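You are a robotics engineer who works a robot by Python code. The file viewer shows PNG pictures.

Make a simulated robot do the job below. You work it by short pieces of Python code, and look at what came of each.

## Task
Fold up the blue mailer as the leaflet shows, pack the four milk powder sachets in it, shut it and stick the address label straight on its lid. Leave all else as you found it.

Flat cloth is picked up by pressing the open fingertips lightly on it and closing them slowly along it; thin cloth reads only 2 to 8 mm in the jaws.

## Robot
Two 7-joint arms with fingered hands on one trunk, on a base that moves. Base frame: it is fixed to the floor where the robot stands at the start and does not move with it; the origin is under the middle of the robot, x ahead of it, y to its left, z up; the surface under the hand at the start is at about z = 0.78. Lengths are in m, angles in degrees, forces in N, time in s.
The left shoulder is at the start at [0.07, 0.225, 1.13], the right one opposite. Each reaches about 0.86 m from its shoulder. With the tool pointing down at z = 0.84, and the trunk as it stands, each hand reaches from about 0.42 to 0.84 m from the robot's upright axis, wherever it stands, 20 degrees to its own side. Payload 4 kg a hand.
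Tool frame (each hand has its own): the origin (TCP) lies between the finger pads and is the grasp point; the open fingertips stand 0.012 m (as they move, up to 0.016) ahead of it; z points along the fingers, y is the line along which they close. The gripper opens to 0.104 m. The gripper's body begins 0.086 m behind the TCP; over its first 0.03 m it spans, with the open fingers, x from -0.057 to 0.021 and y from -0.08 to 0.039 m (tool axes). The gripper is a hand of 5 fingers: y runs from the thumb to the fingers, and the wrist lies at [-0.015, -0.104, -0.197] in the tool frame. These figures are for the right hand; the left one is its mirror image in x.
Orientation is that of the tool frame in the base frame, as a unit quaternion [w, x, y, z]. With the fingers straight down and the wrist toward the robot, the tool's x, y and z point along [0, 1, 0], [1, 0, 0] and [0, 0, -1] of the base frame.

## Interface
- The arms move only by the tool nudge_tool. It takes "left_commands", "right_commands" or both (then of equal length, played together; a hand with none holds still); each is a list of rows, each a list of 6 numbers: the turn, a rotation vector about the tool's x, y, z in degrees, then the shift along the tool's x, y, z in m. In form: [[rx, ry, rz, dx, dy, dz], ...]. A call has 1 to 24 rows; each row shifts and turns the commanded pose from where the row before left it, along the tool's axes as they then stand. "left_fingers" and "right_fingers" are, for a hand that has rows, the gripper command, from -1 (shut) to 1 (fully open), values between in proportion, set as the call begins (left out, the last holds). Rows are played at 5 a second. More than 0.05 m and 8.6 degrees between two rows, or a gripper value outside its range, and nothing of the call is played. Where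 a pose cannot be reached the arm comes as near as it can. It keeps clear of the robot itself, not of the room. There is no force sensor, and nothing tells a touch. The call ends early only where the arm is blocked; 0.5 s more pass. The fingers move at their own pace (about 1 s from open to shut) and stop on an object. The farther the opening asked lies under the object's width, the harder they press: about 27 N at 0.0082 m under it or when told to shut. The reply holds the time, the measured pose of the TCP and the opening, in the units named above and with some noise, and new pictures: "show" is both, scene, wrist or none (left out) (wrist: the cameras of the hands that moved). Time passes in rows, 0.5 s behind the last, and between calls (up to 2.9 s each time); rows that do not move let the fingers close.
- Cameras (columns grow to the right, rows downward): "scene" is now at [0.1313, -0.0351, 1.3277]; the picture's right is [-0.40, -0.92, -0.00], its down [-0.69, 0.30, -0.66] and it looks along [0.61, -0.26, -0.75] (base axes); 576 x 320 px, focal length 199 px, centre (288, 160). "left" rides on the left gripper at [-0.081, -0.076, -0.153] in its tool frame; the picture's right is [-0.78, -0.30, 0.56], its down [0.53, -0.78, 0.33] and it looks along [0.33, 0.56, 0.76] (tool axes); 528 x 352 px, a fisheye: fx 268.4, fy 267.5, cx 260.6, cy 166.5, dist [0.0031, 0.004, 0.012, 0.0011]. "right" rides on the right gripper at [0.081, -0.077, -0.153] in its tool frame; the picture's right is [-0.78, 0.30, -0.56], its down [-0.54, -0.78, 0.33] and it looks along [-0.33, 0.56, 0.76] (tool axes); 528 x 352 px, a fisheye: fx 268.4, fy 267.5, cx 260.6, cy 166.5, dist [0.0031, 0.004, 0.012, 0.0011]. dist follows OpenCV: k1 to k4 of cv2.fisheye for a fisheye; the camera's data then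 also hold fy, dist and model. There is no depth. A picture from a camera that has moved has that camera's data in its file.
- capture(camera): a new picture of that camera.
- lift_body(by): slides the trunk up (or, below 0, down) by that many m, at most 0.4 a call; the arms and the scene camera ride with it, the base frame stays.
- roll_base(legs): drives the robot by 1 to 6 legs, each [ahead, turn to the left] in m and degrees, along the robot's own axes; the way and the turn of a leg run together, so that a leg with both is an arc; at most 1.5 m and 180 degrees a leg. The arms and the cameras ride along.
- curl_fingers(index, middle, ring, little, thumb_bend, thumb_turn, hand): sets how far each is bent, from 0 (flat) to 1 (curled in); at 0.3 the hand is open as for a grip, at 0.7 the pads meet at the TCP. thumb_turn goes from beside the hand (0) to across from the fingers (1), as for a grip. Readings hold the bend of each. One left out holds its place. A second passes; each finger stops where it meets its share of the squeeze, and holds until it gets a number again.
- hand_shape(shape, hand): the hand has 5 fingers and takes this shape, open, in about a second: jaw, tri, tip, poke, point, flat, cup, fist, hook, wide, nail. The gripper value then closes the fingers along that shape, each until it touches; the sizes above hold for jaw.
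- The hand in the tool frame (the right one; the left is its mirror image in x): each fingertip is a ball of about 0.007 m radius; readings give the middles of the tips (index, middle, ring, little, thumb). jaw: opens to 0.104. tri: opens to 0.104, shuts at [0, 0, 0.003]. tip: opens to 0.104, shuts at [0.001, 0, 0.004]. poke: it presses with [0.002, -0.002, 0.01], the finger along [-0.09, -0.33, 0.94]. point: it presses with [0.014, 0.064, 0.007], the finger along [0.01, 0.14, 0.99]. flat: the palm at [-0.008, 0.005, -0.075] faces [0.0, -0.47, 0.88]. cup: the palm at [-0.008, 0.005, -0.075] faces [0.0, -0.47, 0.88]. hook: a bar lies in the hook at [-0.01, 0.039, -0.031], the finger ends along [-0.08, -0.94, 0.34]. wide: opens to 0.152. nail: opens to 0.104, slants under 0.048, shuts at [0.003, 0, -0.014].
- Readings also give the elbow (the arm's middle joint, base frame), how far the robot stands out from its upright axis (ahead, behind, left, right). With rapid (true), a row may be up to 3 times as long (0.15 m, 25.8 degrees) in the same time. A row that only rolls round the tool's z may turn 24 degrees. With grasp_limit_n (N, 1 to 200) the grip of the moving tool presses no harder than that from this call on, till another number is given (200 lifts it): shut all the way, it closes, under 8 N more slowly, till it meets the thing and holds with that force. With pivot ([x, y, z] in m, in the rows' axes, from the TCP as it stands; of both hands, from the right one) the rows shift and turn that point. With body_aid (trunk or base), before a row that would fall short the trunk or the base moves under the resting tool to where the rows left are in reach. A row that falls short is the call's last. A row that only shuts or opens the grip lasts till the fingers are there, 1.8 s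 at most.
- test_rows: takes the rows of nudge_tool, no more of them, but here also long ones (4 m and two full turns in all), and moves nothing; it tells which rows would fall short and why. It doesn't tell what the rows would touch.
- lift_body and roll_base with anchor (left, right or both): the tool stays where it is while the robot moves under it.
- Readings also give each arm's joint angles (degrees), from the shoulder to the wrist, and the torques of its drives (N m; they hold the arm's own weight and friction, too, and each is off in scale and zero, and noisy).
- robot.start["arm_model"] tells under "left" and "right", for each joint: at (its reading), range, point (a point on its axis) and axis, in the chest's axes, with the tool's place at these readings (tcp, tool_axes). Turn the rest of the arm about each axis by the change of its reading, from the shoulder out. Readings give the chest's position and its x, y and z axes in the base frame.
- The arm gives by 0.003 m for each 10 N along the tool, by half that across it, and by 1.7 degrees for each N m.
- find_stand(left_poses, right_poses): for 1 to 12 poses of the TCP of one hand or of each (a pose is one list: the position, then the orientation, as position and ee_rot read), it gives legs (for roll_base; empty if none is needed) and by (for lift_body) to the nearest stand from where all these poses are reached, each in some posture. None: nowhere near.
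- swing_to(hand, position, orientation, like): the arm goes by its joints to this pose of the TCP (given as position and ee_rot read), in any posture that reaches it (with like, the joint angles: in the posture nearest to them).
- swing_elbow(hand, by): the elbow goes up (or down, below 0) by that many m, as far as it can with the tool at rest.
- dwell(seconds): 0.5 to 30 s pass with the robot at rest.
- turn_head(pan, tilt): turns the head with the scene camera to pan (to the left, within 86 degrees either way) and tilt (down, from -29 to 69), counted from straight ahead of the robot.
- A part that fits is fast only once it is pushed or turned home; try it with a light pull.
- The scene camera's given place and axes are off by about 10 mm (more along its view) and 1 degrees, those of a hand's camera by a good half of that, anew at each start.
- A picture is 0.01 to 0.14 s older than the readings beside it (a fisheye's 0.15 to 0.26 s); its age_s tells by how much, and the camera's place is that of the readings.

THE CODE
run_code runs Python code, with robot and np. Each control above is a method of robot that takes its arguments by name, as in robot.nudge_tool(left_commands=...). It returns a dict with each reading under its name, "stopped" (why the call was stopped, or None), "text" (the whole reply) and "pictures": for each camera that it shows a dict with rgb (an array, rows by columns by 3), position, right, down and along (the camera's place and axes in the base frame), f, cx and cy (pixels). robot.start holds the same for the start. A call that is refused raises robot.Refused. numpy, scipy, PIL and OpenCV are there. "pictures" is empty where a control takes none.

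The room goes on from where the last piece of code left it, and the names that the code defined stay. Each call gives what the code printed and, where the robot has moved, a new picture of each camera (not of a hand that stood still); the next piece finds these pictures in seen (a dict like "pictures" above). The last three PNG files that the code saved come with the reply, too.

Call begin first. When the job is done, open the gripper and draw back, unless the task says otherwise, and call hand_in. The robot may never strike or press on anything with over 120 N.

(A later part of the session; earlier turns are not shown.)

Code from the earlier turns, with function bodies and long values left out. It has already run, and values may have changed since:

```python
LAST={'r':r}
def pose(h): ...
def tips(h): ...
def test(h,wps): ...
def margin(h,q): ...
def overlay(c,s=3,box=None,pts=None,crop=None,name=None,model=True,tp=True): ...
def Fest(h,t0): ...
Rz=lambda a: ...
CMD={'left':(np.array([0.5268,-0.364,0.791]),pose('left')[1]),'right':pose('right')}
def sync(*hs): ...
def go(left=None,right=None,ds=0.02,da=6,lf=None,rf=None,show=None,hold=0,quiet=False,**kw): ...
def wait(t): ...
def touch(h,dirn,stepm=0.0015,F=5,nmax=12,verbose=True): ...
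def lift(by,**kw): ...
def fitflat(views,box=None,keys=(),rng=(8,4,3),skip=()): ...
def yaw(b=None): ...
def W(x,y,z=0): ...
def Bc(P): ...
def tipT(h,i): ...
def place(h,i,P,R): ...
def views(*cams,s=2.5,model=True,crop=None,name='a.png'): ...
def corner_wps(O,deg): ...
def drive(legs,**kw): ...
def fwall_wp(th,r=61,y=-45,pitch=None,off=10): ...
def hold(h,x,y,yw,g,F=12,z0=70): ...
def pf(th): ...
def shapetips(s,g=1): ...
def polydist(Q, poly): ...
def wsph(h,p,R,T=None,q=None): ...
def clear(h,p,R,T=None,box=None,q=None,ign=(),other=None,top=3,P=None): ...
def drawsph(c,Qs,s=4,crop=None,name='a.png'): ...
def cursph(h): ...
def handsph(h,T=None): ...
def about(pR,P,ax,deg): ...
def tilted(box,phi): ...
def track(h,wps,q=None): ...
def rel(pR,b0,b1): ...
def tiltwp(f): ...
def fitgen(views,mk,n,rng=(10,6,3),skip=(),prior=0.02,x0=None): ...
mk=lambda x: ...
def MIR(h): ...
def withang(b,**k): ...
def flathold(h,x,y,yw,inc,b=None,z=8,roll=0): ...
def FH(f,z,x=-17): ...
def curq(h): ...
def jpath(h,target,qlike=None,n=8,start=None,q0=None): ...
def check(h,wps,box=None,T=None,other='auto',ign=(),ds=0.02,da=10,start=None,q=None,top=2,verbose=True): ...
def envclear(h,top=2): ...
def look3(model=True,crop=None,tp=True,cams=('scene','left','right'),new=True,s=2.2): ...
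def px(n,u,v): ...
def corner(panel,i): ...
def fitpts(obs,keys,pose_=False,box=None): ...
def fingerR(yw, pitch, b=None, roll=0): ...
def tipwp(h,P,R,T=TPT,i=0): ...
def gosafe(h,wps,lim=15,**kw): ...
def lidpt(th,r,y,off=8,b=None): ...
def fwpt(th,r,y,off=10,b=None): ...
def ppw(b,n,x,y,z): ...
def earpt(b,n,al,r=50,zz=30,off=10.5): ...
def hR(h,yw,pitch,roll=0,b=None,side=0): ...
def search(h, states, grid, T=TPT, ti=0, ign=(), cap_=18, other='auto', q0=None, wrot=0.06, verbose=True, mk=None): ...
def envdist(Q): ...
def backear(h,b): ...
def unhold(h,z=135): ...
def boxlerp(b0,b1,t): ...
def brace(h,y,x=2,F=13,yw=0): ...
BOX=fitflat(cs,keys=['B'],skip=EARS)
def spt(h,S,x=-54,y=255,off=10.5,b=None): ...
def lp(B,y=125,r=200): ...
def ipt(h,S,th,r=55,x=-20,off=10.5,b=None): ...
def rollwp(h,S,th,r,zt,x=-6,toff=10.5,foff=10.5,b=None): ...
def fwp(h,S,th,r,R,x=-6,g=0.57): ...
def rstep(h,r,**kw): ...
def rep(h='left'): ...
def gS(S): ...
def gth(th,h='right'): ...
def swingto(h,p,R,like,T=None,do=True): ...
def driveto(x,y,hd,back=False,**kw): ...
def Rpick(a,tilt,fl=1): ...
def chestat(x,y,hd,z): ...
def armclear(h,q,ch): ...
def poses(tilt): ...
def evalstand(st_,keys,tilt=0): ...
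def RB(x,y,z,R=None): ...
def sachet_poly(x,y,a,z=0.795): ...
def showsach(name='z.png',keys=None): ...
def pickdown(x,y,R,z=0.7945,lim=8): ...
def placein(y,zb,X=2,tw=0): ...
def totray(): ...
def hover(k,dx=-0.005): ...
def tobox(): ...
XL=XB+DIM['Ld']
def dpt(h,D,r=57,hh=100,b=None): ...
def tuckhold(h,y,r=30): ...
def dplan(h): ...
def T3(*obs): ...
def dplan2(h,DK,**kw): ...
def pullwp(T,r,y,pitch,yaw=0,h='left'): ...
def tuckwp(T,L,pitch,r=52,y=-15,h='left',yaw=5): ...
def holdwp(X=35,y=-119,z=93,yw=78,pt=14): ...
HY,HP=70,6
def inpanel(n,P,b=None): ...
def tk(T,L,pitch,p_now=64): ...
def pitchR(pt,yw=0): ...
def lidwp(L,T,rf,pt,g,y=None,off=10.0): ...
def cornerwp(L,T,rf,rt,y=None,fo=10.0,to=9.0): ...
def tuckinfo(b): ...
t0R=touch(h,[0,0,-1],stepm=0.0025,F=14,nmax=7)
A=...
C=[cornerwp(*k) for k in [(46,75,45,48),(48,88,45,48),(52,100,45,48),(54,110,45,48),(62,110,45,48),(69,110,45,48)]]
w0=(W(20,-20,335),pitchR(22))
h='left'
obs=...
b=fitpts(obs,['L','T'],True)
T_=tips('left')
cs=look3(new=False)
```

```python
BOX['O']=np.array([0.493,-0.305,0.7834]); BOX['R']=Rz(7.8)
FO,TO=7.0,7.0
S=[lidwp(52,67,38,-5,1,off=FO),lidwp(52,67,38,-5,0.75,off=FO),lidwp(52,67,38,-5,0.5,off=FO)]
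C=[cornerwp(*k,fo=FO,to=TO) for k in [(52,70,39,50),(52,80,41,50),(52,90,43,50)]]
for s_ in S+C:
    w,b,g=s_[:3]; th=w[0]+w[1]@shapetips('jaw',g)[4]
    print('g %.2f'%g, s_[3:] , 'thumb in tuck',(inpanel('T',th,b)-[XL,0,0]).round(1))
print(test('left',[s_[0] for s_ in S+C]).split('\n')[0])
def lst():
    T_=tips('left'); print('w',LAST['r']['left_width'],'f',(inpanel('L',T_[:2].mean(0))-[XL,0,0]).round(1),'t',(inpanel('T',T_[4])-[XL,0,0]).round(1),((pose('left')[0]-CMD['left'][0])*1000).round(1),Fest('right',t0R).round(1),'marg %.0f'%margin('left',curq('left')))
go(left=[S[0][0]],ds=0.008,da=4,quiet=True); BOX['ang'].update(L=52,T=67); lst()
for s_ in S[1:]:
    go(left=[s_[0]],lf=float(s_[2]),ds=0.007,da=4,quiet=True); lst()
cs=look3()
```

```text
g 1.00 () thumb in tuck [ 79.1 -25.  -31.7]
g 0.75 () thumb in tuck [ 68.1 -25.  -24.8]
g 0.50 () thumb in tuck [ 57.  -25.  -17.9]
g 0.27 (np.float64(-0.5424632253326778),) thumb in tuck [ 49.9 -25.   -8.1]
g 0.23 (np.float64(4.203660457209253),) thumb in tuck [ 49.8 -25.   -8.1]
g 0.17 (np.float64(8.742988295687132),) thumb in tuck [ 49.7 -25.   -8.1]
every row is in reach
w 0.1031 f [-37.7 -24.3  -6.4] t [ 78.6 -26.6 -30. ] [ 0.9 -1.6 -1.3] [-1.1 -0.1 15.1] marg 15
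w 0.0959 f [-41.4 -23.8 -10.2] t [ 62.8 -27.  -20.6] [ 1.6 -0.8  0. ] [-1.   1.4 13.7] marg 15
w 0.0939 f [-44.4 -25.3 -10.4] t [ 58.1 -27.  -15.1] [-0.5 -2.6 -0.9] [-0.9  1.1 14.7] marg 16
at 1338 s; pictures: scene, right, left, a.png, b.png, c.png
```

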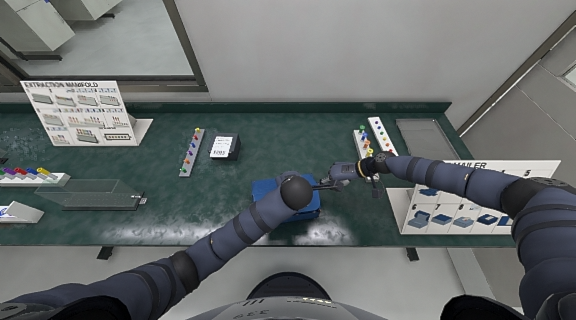

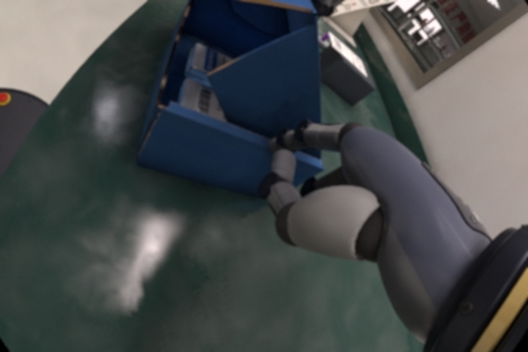

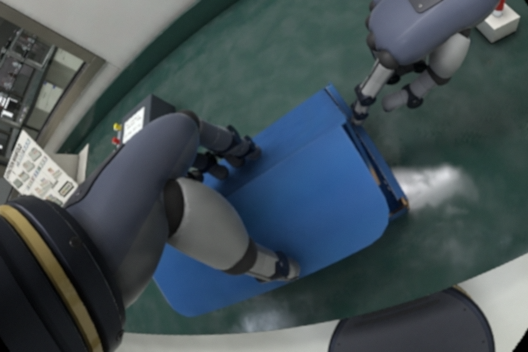

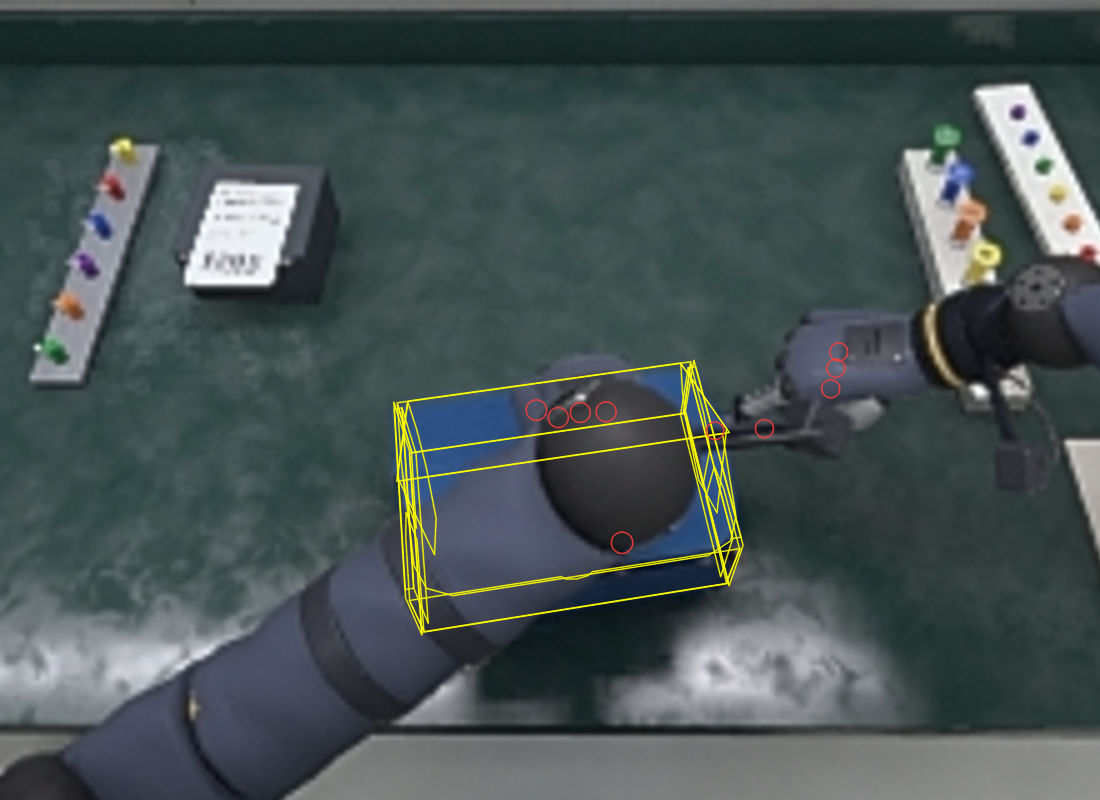

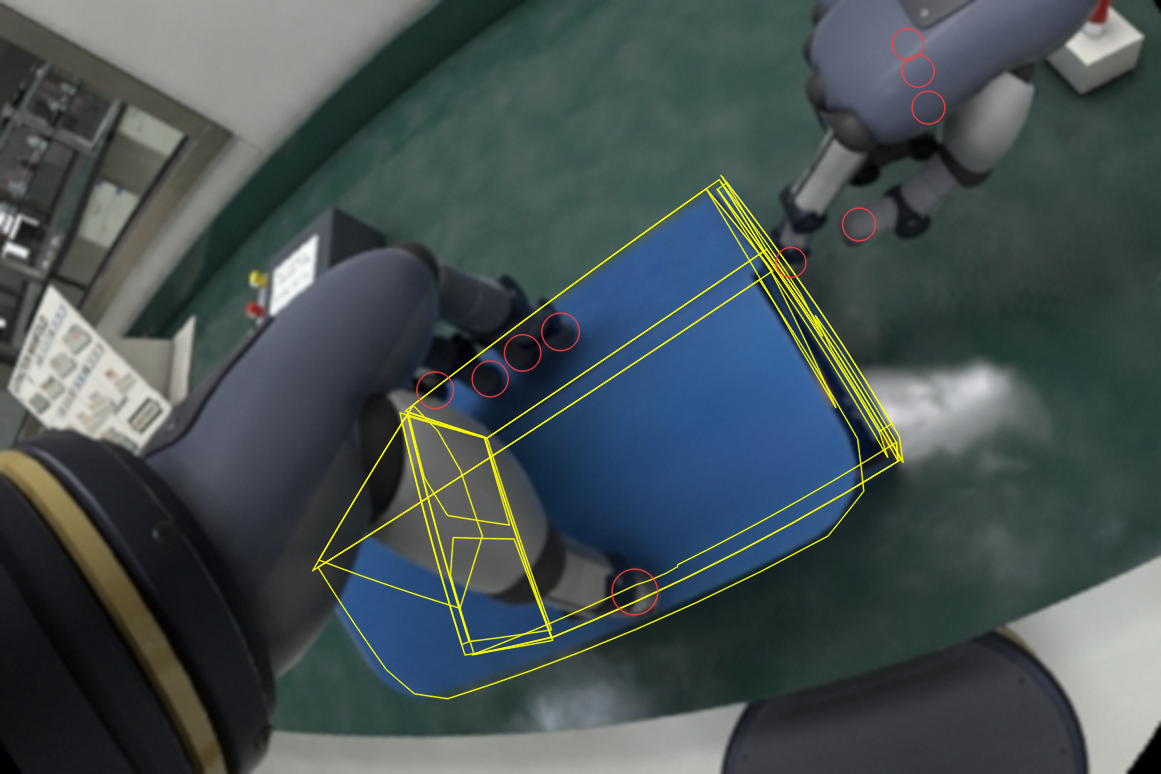

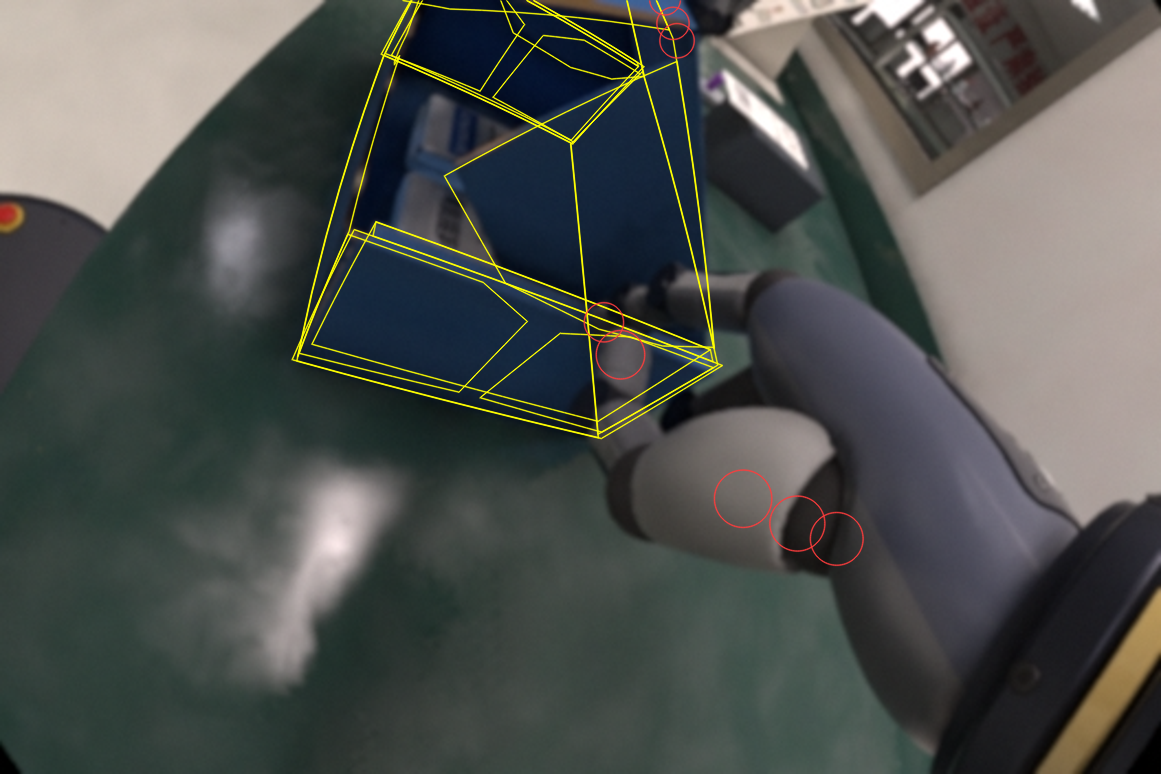

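```python
print(tipT('left').round(4), LAST['r']['left_bend'], LAST['r']['left_width'])
print(LAST['r']['text'][:1500])
wait(1.0); print(tipT('left').round(4), LAST['r']['left_bend'], LAST['r']['left_width']); lst()
```

```text
Traceback (most recent call last):
  File "code201", line 1, in <module>
    print(tipT('left').round(4), LAST['r']['left_bend'], LAST['r']['left_width'])
          ~~~~^^^^^^^^
TypeError: tipT() missing 1 required positional argument: 'i'
at 1338 s; pictures: none, as the robot has not moved
```

```python
def tT(h):
    p,R=pose(h); return ((tips(h)-p)@R*1000).round(1)
print(tT('left'), LAST['r']['left_bend'], LAST['r']['left_width'])
wait(1.0); print(tT('left'), LAST['r']['left_bend'], LAST['r']['left_width']); lst()
```

```text
[[ -6.5  52.9   4.7]
 [ 11.3  54.9   4.1]
 [ 27.1  51.6   1.4]
 [ 41.7  49.2 -15.1]
 [  0.4 -45.7   4.5]] [0.34, 0.33, 0.37, 0.38, 0.36, 0.98] 0.0939
[[ -6.5  52.9   4.7]
 [ 11.3  54.9   4.1]
 [ 27.1  51.6   1.4]
 [ 41.7  49.2 -15.1]
 [  0.4 -45.7   4.5]] [0.34, 0.33, 0.37, 0.39, 0.36, 0.98] 0.0939
w 0.0939 f [-44.5 -25.3 -10.5] t [ 58.  -26.9 -15.1] [-0.4 -2.5 -0.9] [-1.3  0.9 13.6] marg 16
at 1339 s; pictures: scene, right
```

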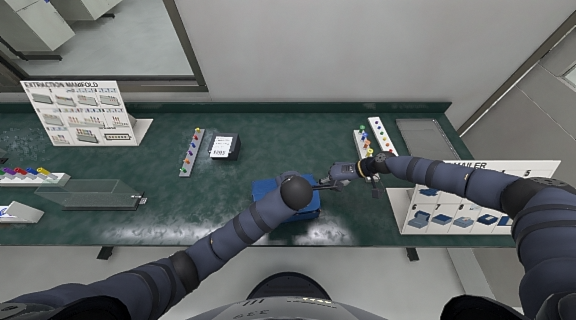

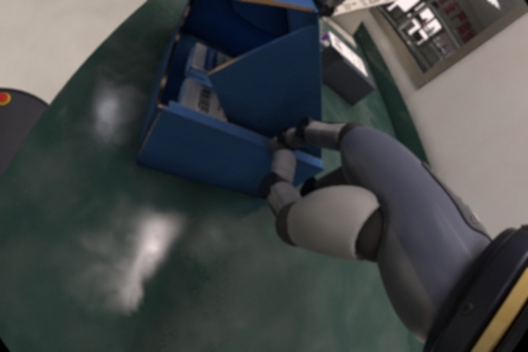

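```python
for c_ in C:
    go(left=[c_[0]],ds=0.007,da=4,quiet=True)
    go(left=[(None,None)],lf=float(c_[2]),quiet=True); BOX['ang'].update(L=c_[1]['ang']['L'],T=c_[1]['ang']['T']); print('want y %.1f'%(7+26*(c_[2]+1)),tT('left')[:,1]); lst()
cs=look3()
```

```text
want y 40.1 [ 50.8  54.1  50.4  49.2 -46.2]
w 0.0917 f [-48.9 -25.3 -12.3] t [ 56.5 -27.4  -8.7] [-0.6 -2.4 -1.6] [-1.   0.6 14.6] marg 19
want y 39.0 [ 47.9  50.3  45.5  47.6 -42.6]
w 0.0811 f [-48.6 -25.7 -14.5] t [ 51.2 -27.9  -8.9] [ 1.4 -2.8  0. ] [-0.5  1.4 14.7] marg 22
want y 37.4 [ 43.2  44.4  42.   41.3 -39.2]
w 0.0696 f [-47.7 -24.5 -10.2] t [ 51.5 -27.1  -7.7] [ 0.1 -2.  -1.2] [-0.9  0.4 14.8] marg 24
at 1344 s; pictures: scene, right, left, a.png, b.png, c.png
```

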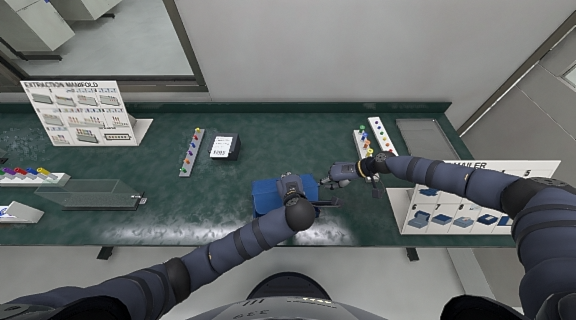

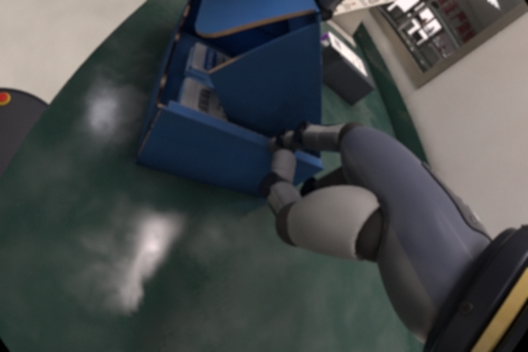

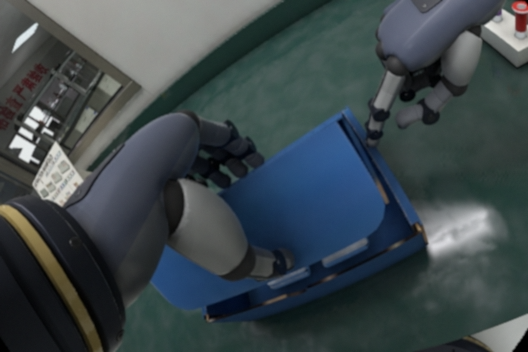

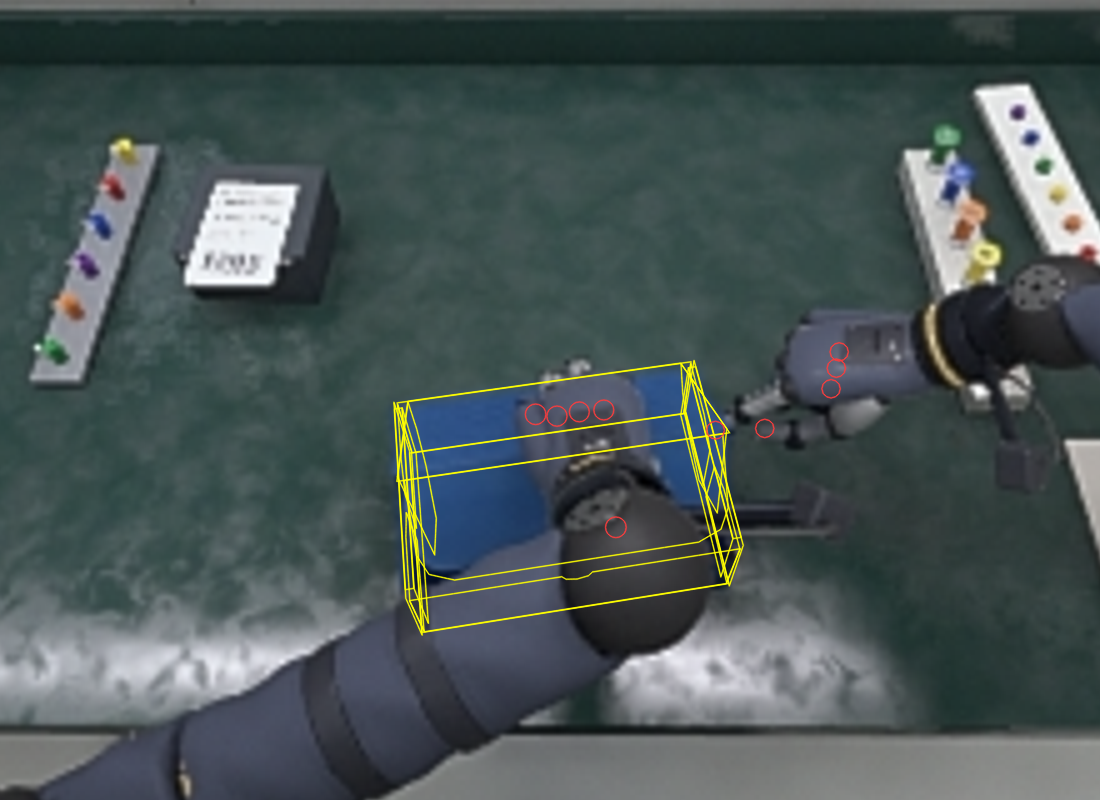

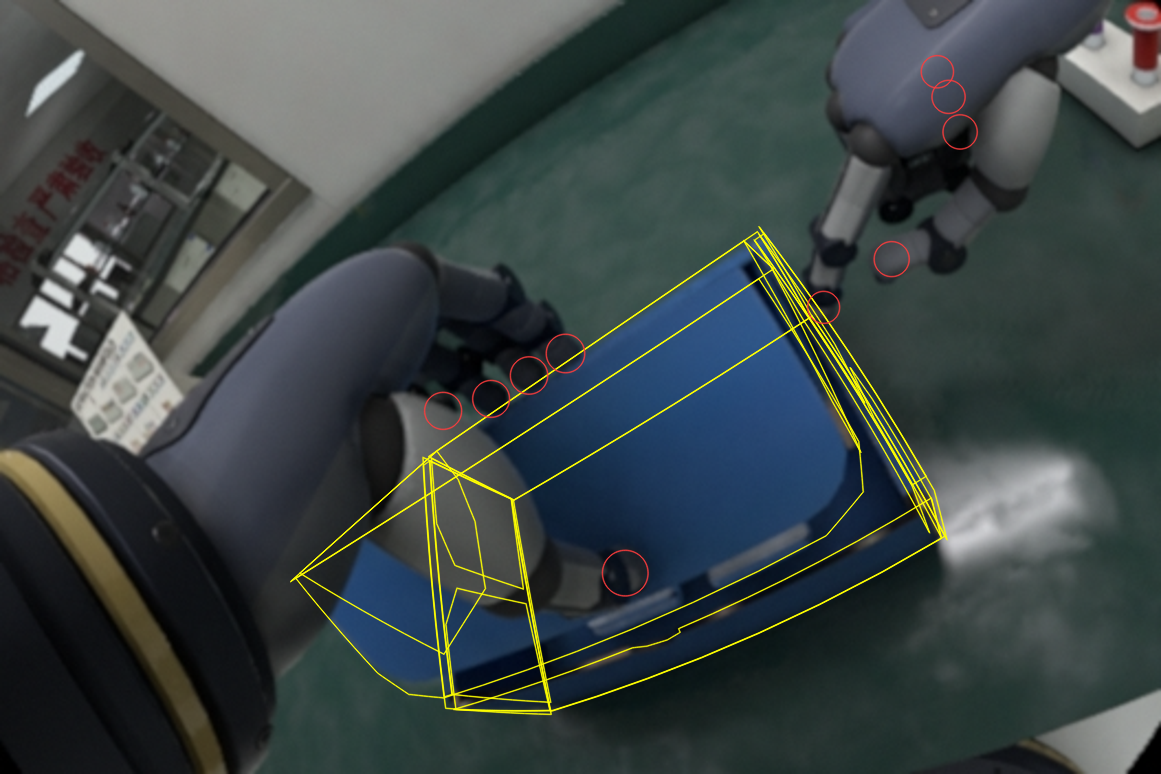

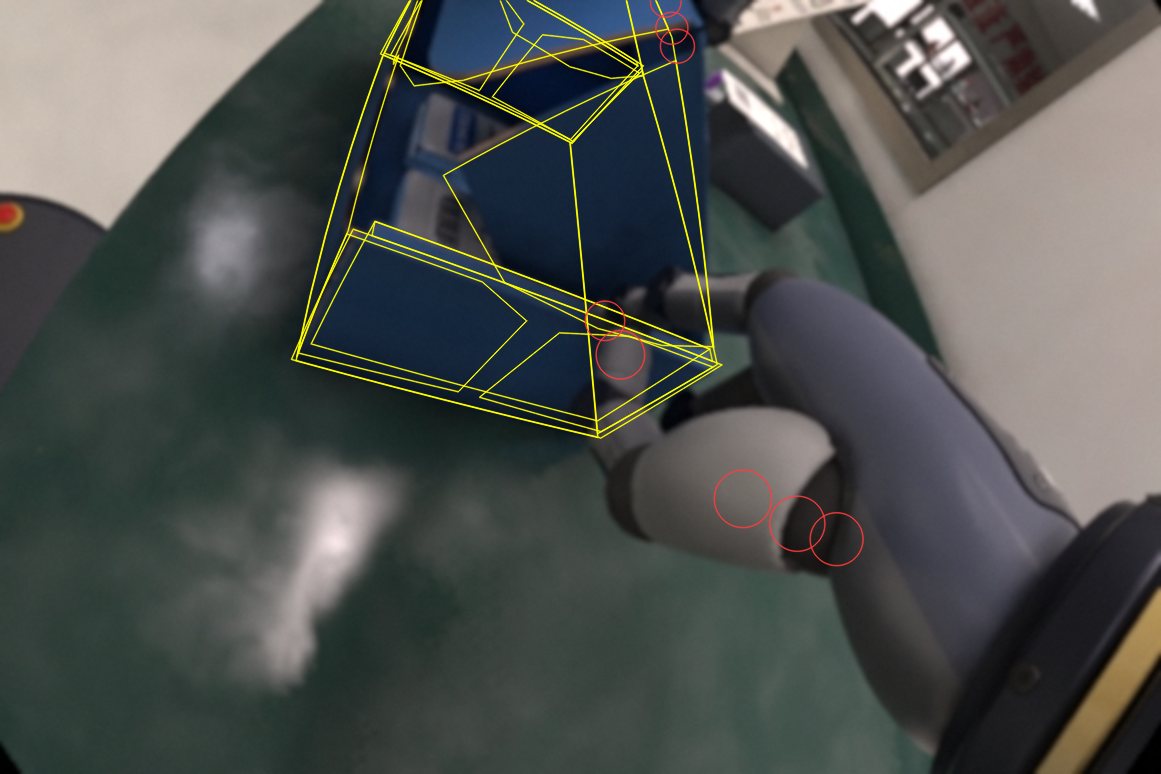

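```python
obs=[('b',843,483,'T',5),('b',415,680,'T',2),('b',762,260,'L',3),('b',853,446,'Dr',4),('c',457,155,'Dr',4),('c',433,78,'T',5),('c',703,22,'L',3)]
b=fitpts(obs,['L','T']); BOX.update(b); lst(); print('tuck tip',tuckinfo(BOX),'thumb',Bc(tips('left'))[4],'finger',Bc(tips('left'))[0])
FO,TO=4.5,7.5
E1=[cornerwp(*k,fo=FO,to=TO) for k in [(54,108,43,51),(61,109,43,51),(69,109,43,51)]]
g1=E1[1][2]
E2=[lidwp(L,T,rf,pt,g1,off=FO) for L,T,rf,pt in [(71,98,33,23),(76,96,27,12),(82,93,24,5),(87,91,24,2)]]
oth=cursph('right')
for e in E1+E2:
    w,b,g=e[:3]; Tt=shapetips('jaw',g1); th=w[0]+w[1]@Tt[4]; fi=w[0]+w[1]@Tt[1]
    print(b['ang']['L'],b['ang']['T'],'g %.2f'%g,'tip',tuckinfo(b),'thumb',Bc(th)[[0,2]],'fing',Bc(fi)[[0,2]],'th in T',(inpanel('T',th,b)-[XL,0,0]).round(1)[[0,2]],clear('left',*w,Tt,b,None,[('','L'),('','T')],oth,top=2))
print(test('left',[e[0] for e in E1+E2]).split('\n')[0])
check('left',[e[0] for e in E1+E2],box=[e[1] for e in E1+E2],T=shapetips('jaw',g1),ign=[('','L'),('','T')],top=2)
cs=look3(new=False)
```

```text
[ 0.493  -0.305   0.7834] yaw 7.8 {'F': 88.0, 'B': 88.0, 'L': 49.7, 'EFr': 90.0, 'EBr': 90.0, 'EBl': 90.0, 'EFl': 90.0, 'Sl': 90.0, 'Ml': 90.0, 'Il': 90.0, 'Sr': 90.0, 'Mr': 90.0, 'Ir': 90.0, 'Dl': 100.6, 'Dr': 94.6, 'T': 93.5} res [ 5.  -3.1 -7.   2.  -2.2 -6.9  3.1 -1.8 -1.8  5.7  0.2  0.6 -1.   4.6]
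w 0.0696 f [-47.4 -24.5  -6.2] t [ 57.2 -27.1  -9.1] [ 0.1 -2.  -1.2] [-0.9  0.4 14.8] marg 24
tuck tip [-81.2 124.1] thumb [-74.2 -27.1 142.6] finger [  7.4 -33.  154.1]
54 108 g -0.04 tip [-67.3 102.6] thumb [-63.5 128.5] fing [ -2.6 149.8] th in T [50.4 -8.3] [(43.1, 'F', 'thb_tip'), (71.1, 'Dr', 'idx_tip')]
61 109 g -0.05 tip [-67.6  84.3] thumb [-67.7 110.3] fing [-10.1 139.5] th in T [50.6 -8.5] [(24.6, 'F', 'thb_tip'), (71.1, 'Dr', 'idx_tip')]
69 109 g -0.05 tip [-66.6  63.8] thumb [-70.3  89.6] fing [-17.4 126.5] th in T [50.6 -8.5] [(5.3, 'F', 'thb_tip'), (71.1, 'Dr', 'idx_tip')]
71 98 g -0.05 tip [-80.3  61.2] thumb [-87.6 102.6] fing [-27.8 126.9] th in T [ 37.3 -19.5] [(15.4, 'F', 'thb_tip'), (71.1, 'Dr', 'idx_tip')]
76 96 g -0.05 tip [-80.5  47.9] thumb [-100.5  106.6] fing [-37.2 119.1] th in T [ 21.6 -32.9] [(24.5, 'F', 'thb_tip'), (71.1, 'Dr', 'idx_tip')]
82 93 g -0.05 tip [-80.1  31.9] thumb [-107.9  102.6] fing [-43.5 107.2] th in T [  9.2 -39.1] [(26.4, 'F', 'thb_tip'), (71.1, 'Dr', 'idx_tip')]
87 91 g -0.05 tip [-77.9  18.4] thumb [-109.8   95.2] fing [-45.3  96.4] th in T [  1.7 -40.2] [(23.8, 'F', 'thb_tip'), (71.1, 'Dr', 'idx_tip')]
every row is in reach
0 [(43.1, 'F', 'thb_tip'), (71.1, 'Dr', 'idx_tip')] marg 30  [  9.   7. -64. 103. -43. -83.  73.]
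1 [(24.6, 'F', 'thb_tip'), (71.1, 'Dr', 'idx_tip')] marg 30  [  4.   7. -64.  99. -56. -77.  79.]
2 [(5.3, 'F', 'thb_tip'), (71.1, 'Dr', 'idx_tip')] marg 29  [  1.   6. -65.  92. -70. -74.  88.]
3 [(15.4, 'F', 'thb_tip'), (71.1, 'Dr', 'idx_tip')] marg 27  [ -2.   4. -59. 100. -56. -74.  73.]
4 [(24.5, 'F', 'thb_tip'), (71.1, 'Dr', 'idx_tip')] marg 25  [ -2.   2. -55. 104. -44. -78.  64.]
5 [(26.4, 'F', 'thb_tip'), (71.1, 'Dr', 'idx_tip')] marg 24  [ -1.   1. -53. 104. -37. -81.  60.]
6 [(23.8, 'F', 'thb_tip'), (71.1, 'Dr', 'idx_tip')] marg 24  [ -0.   1. -52. 103. -33. -82.  60.]
at 1344 s; pictures: scene, a.png, b.png, c.png
```

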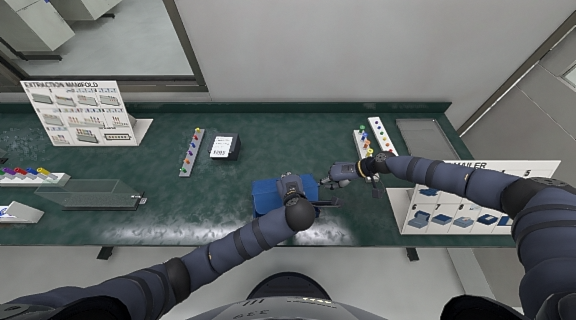

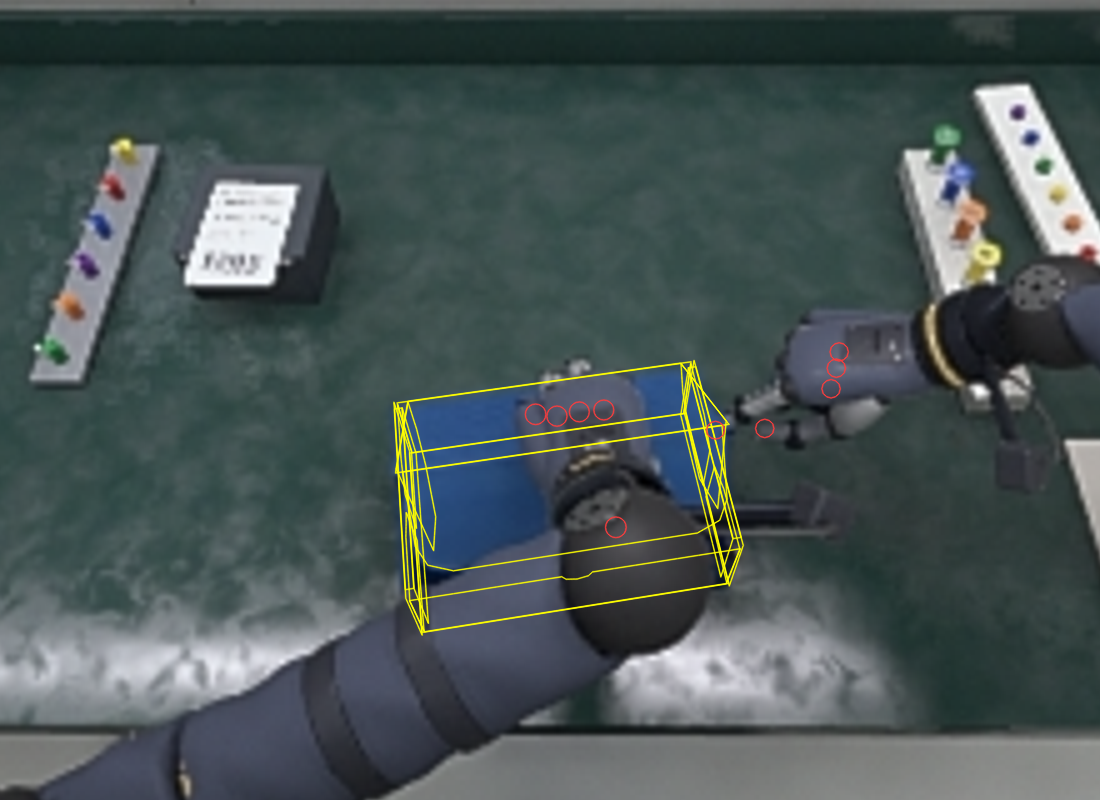

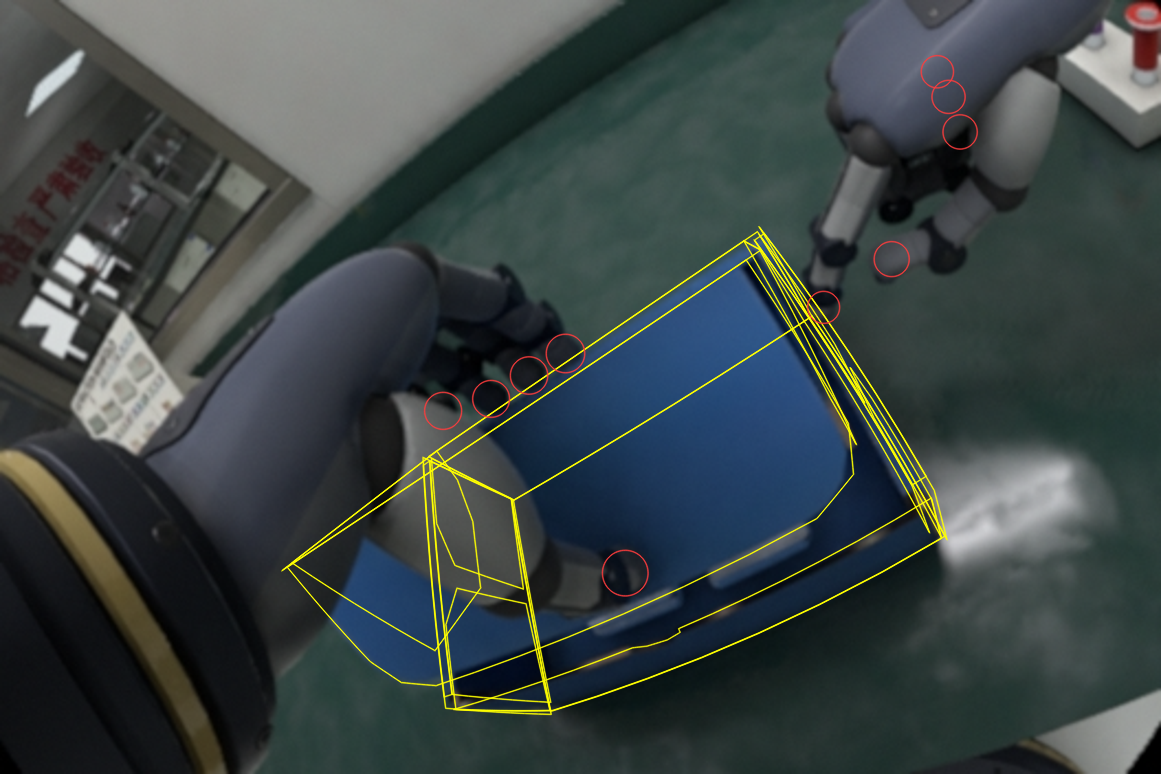

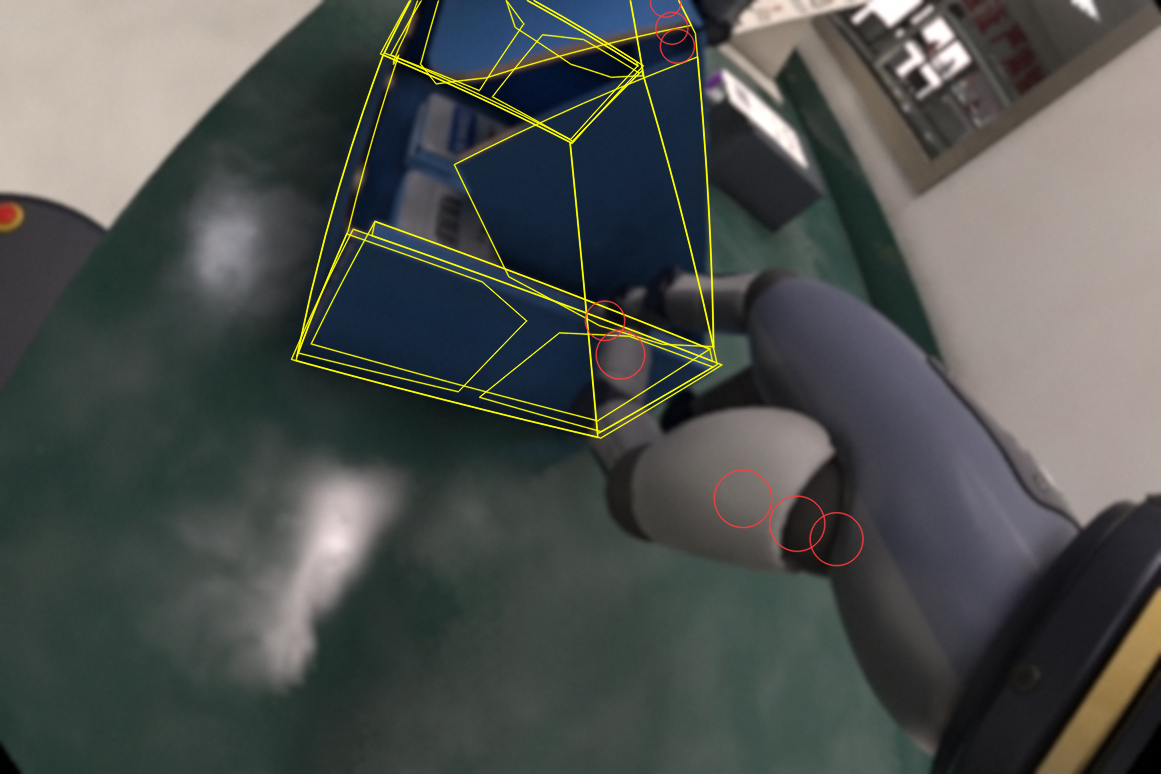

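```python
FO,TO=3.0,7.0
E1=[cornerwp(*k,fo=FO,to=TO) for k in [(54,108,43,48),(61,109,43,48),(69.5,109,43,48)]]
g1=float(E1[1][2])
E2=[lidwp(L,T,rf,pt,g1,off=fo) for L,T,rf,pt,fo in [(72,98,34,24,3.5),(77,96,27,12,5),(82,93,24,5,6),(86,91,24,2,7)]]
go(left=[e[0] for e in E1],lf=g1,ds=0.009,da=5,quiet=True); BOX['ang'].update(L=69,T=109); lst()
err=(pose('left')[0]-CMD['left'][0]); th=Bc(tips('left'))[4]; print('thumb',th,'finger',Bc(tips('left'))[:2])
if np.linalg.norm(err)<0.005 and th[0]>-75 and th[2]<97 and not LAST['r']['stopped']:
    go(left=[e[0] for e in E2],ds=0.009,da=6,quiet=True); BOX['ang'].update(L=86,T=91); lst()
cs=look3()
```

```text
w 0.0604 f [-47.7 -23.7  -8.7] t [ 51.5 -27.1 -10.1] [ 0.1 -1.8 -0. ] [-0.4  0.2 13.7] marg 32
thumb [-72.  -27.1  88.7] finger [[-11.7 -32.5 128. ]
 [-10.3 -15.  129.6]]
w 0.046 f [-24.3 -25.5  -7.1] t [  0.5 -28.  -35.5] [ 0.6 -3.2 -0.7] [-0.8  0.8 14.3] marg 26
at 1347 s; pictures: scene, right, left, a.png, b.png, c.png
```

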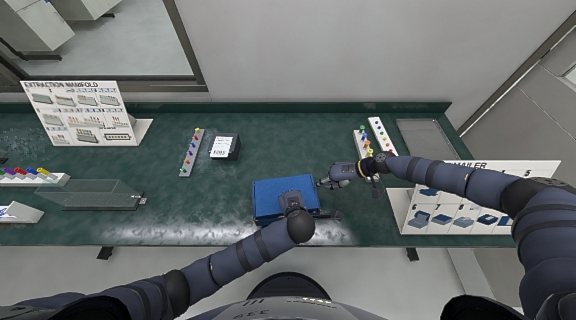

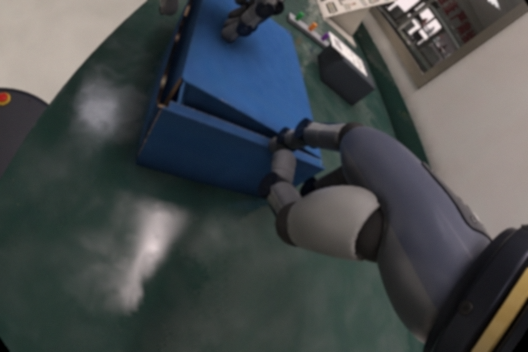

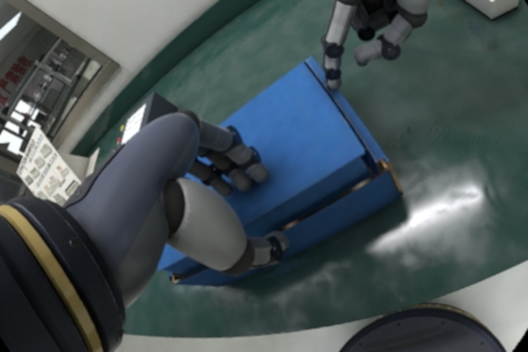

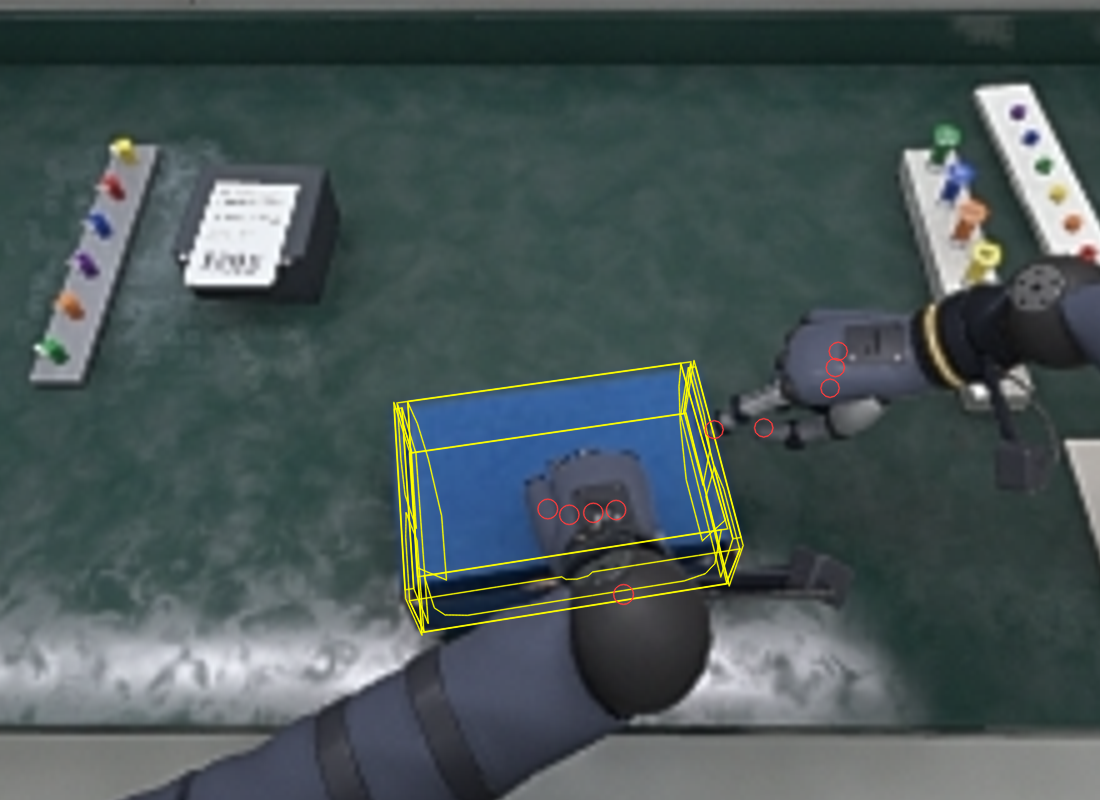

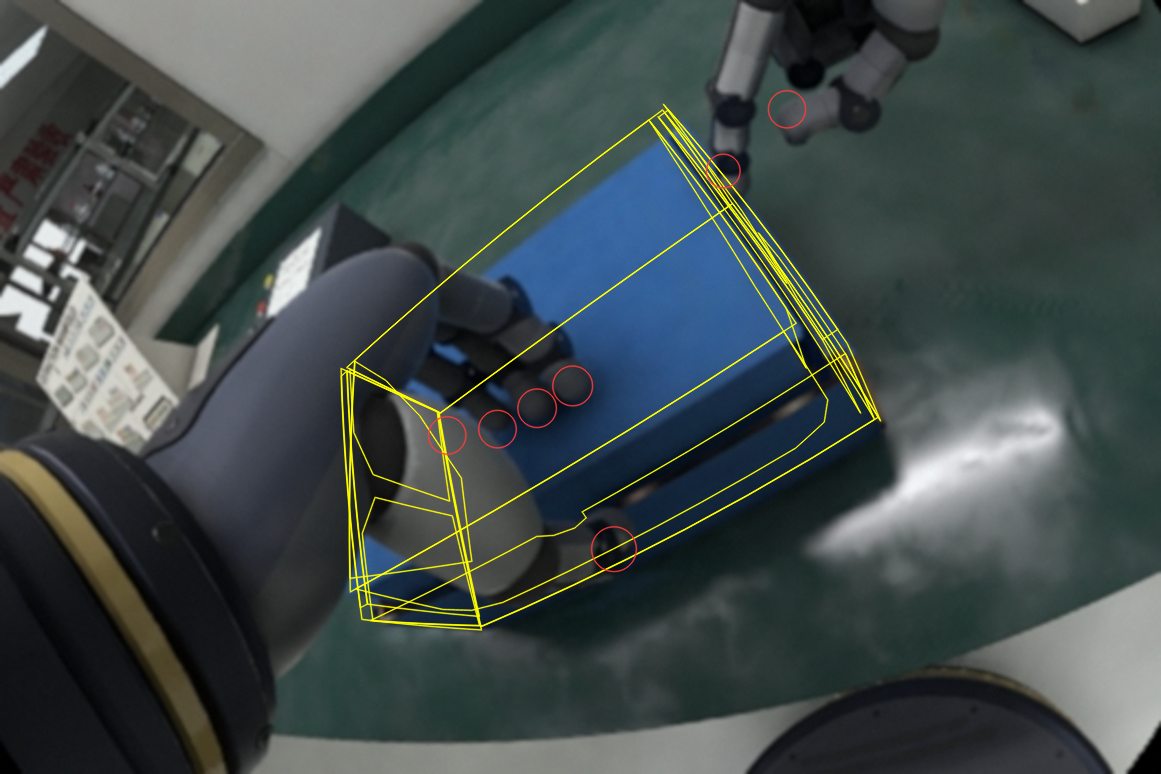

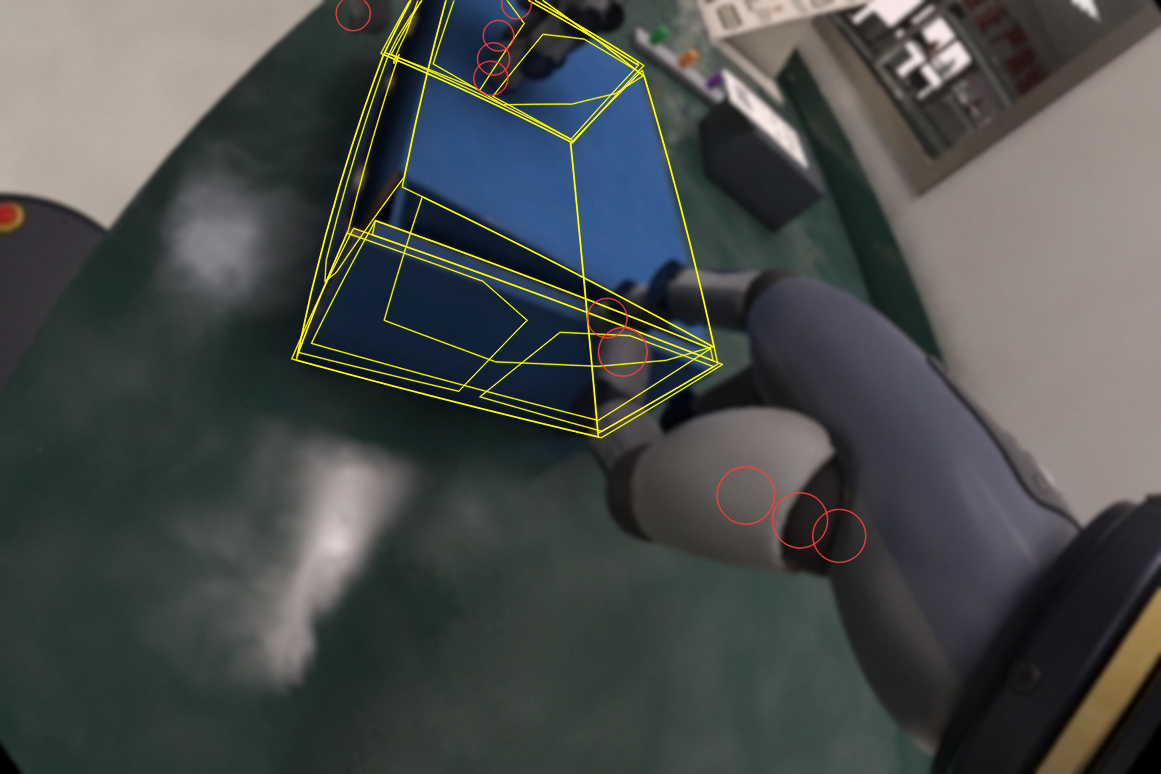

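```python
h='left'
print(Bc(tips(h)).round(1))
t0L=touch(h,[0,0,-1],stepm=0.003,F=7,nmax=8)
print(Bc(tips(h)).round(1),Fest('right',t0R).round(1))
BOX['ang'].update(L=92,T=88)
cs=look3(model=False)
```

```text
[[ -44.7  -33.7  101. ]
 [ -44.3  -17.4  101.2]
 [ -44.3   -0.2  104.1]
 [ -42.7   14.5  115.8]
 [-104.8  -28.    99.2]]
  [ 0.4228 -0.3424  0.8833] lag -1.1 [-1.8  0.7  1.5] tipz [0.8811 0.8807 0.8846 0.8959 0.8791]
  [ 0.4225 -0.3413  0.8796] lag -1.8 [-1.9  0.7  1.4] tipz [0.8774 0.8764 0.8808 0.8921 0.8754]
  [ 0.4236 -0.342   0.8785] lag 0.1 [-1.8 -0.3 -0.2] tipz [0.8763 0.8758 0.8797 0.891  0.8743]
  [ 0.4219 -0.343   0.8742] lag -1.2 [-0.6 -0.5 -0. ] tipz [0.8719 0.8714 0.8754 0.8867 0.8701]
  [ 0.4204 -0.3433  0.8711] lag -1.3 [-0.2 -0.3 -0.4] tipz [0.8688 0.8689 0.8723 0.8836 0.867 ]
  [ 0.4224 -0.3427  0.8701] lag 0.7 [-1.4 -0.6  5.4] tipz [0.8681 0.8688 0.8714 0.8827 0.8658]
  [ 0.4239 -0.3426  0.8702] lag 3.8 [-3.   1.  13.5] tipz [0.8678 0.8678 0.8717 0.883  0.8656]
[[ -44.3  -33.7   84.4]
 [ -42.3  -16.3   84.4]
 [ -42.5    0.    88.3]
 [ -41.7   14.9   99.6]
 [-103.5  -27.6   82.2]] [ 0.5  1.6 13.1]
at 1352 s; pictures: scene, left, a.png, b.png, c.png
```

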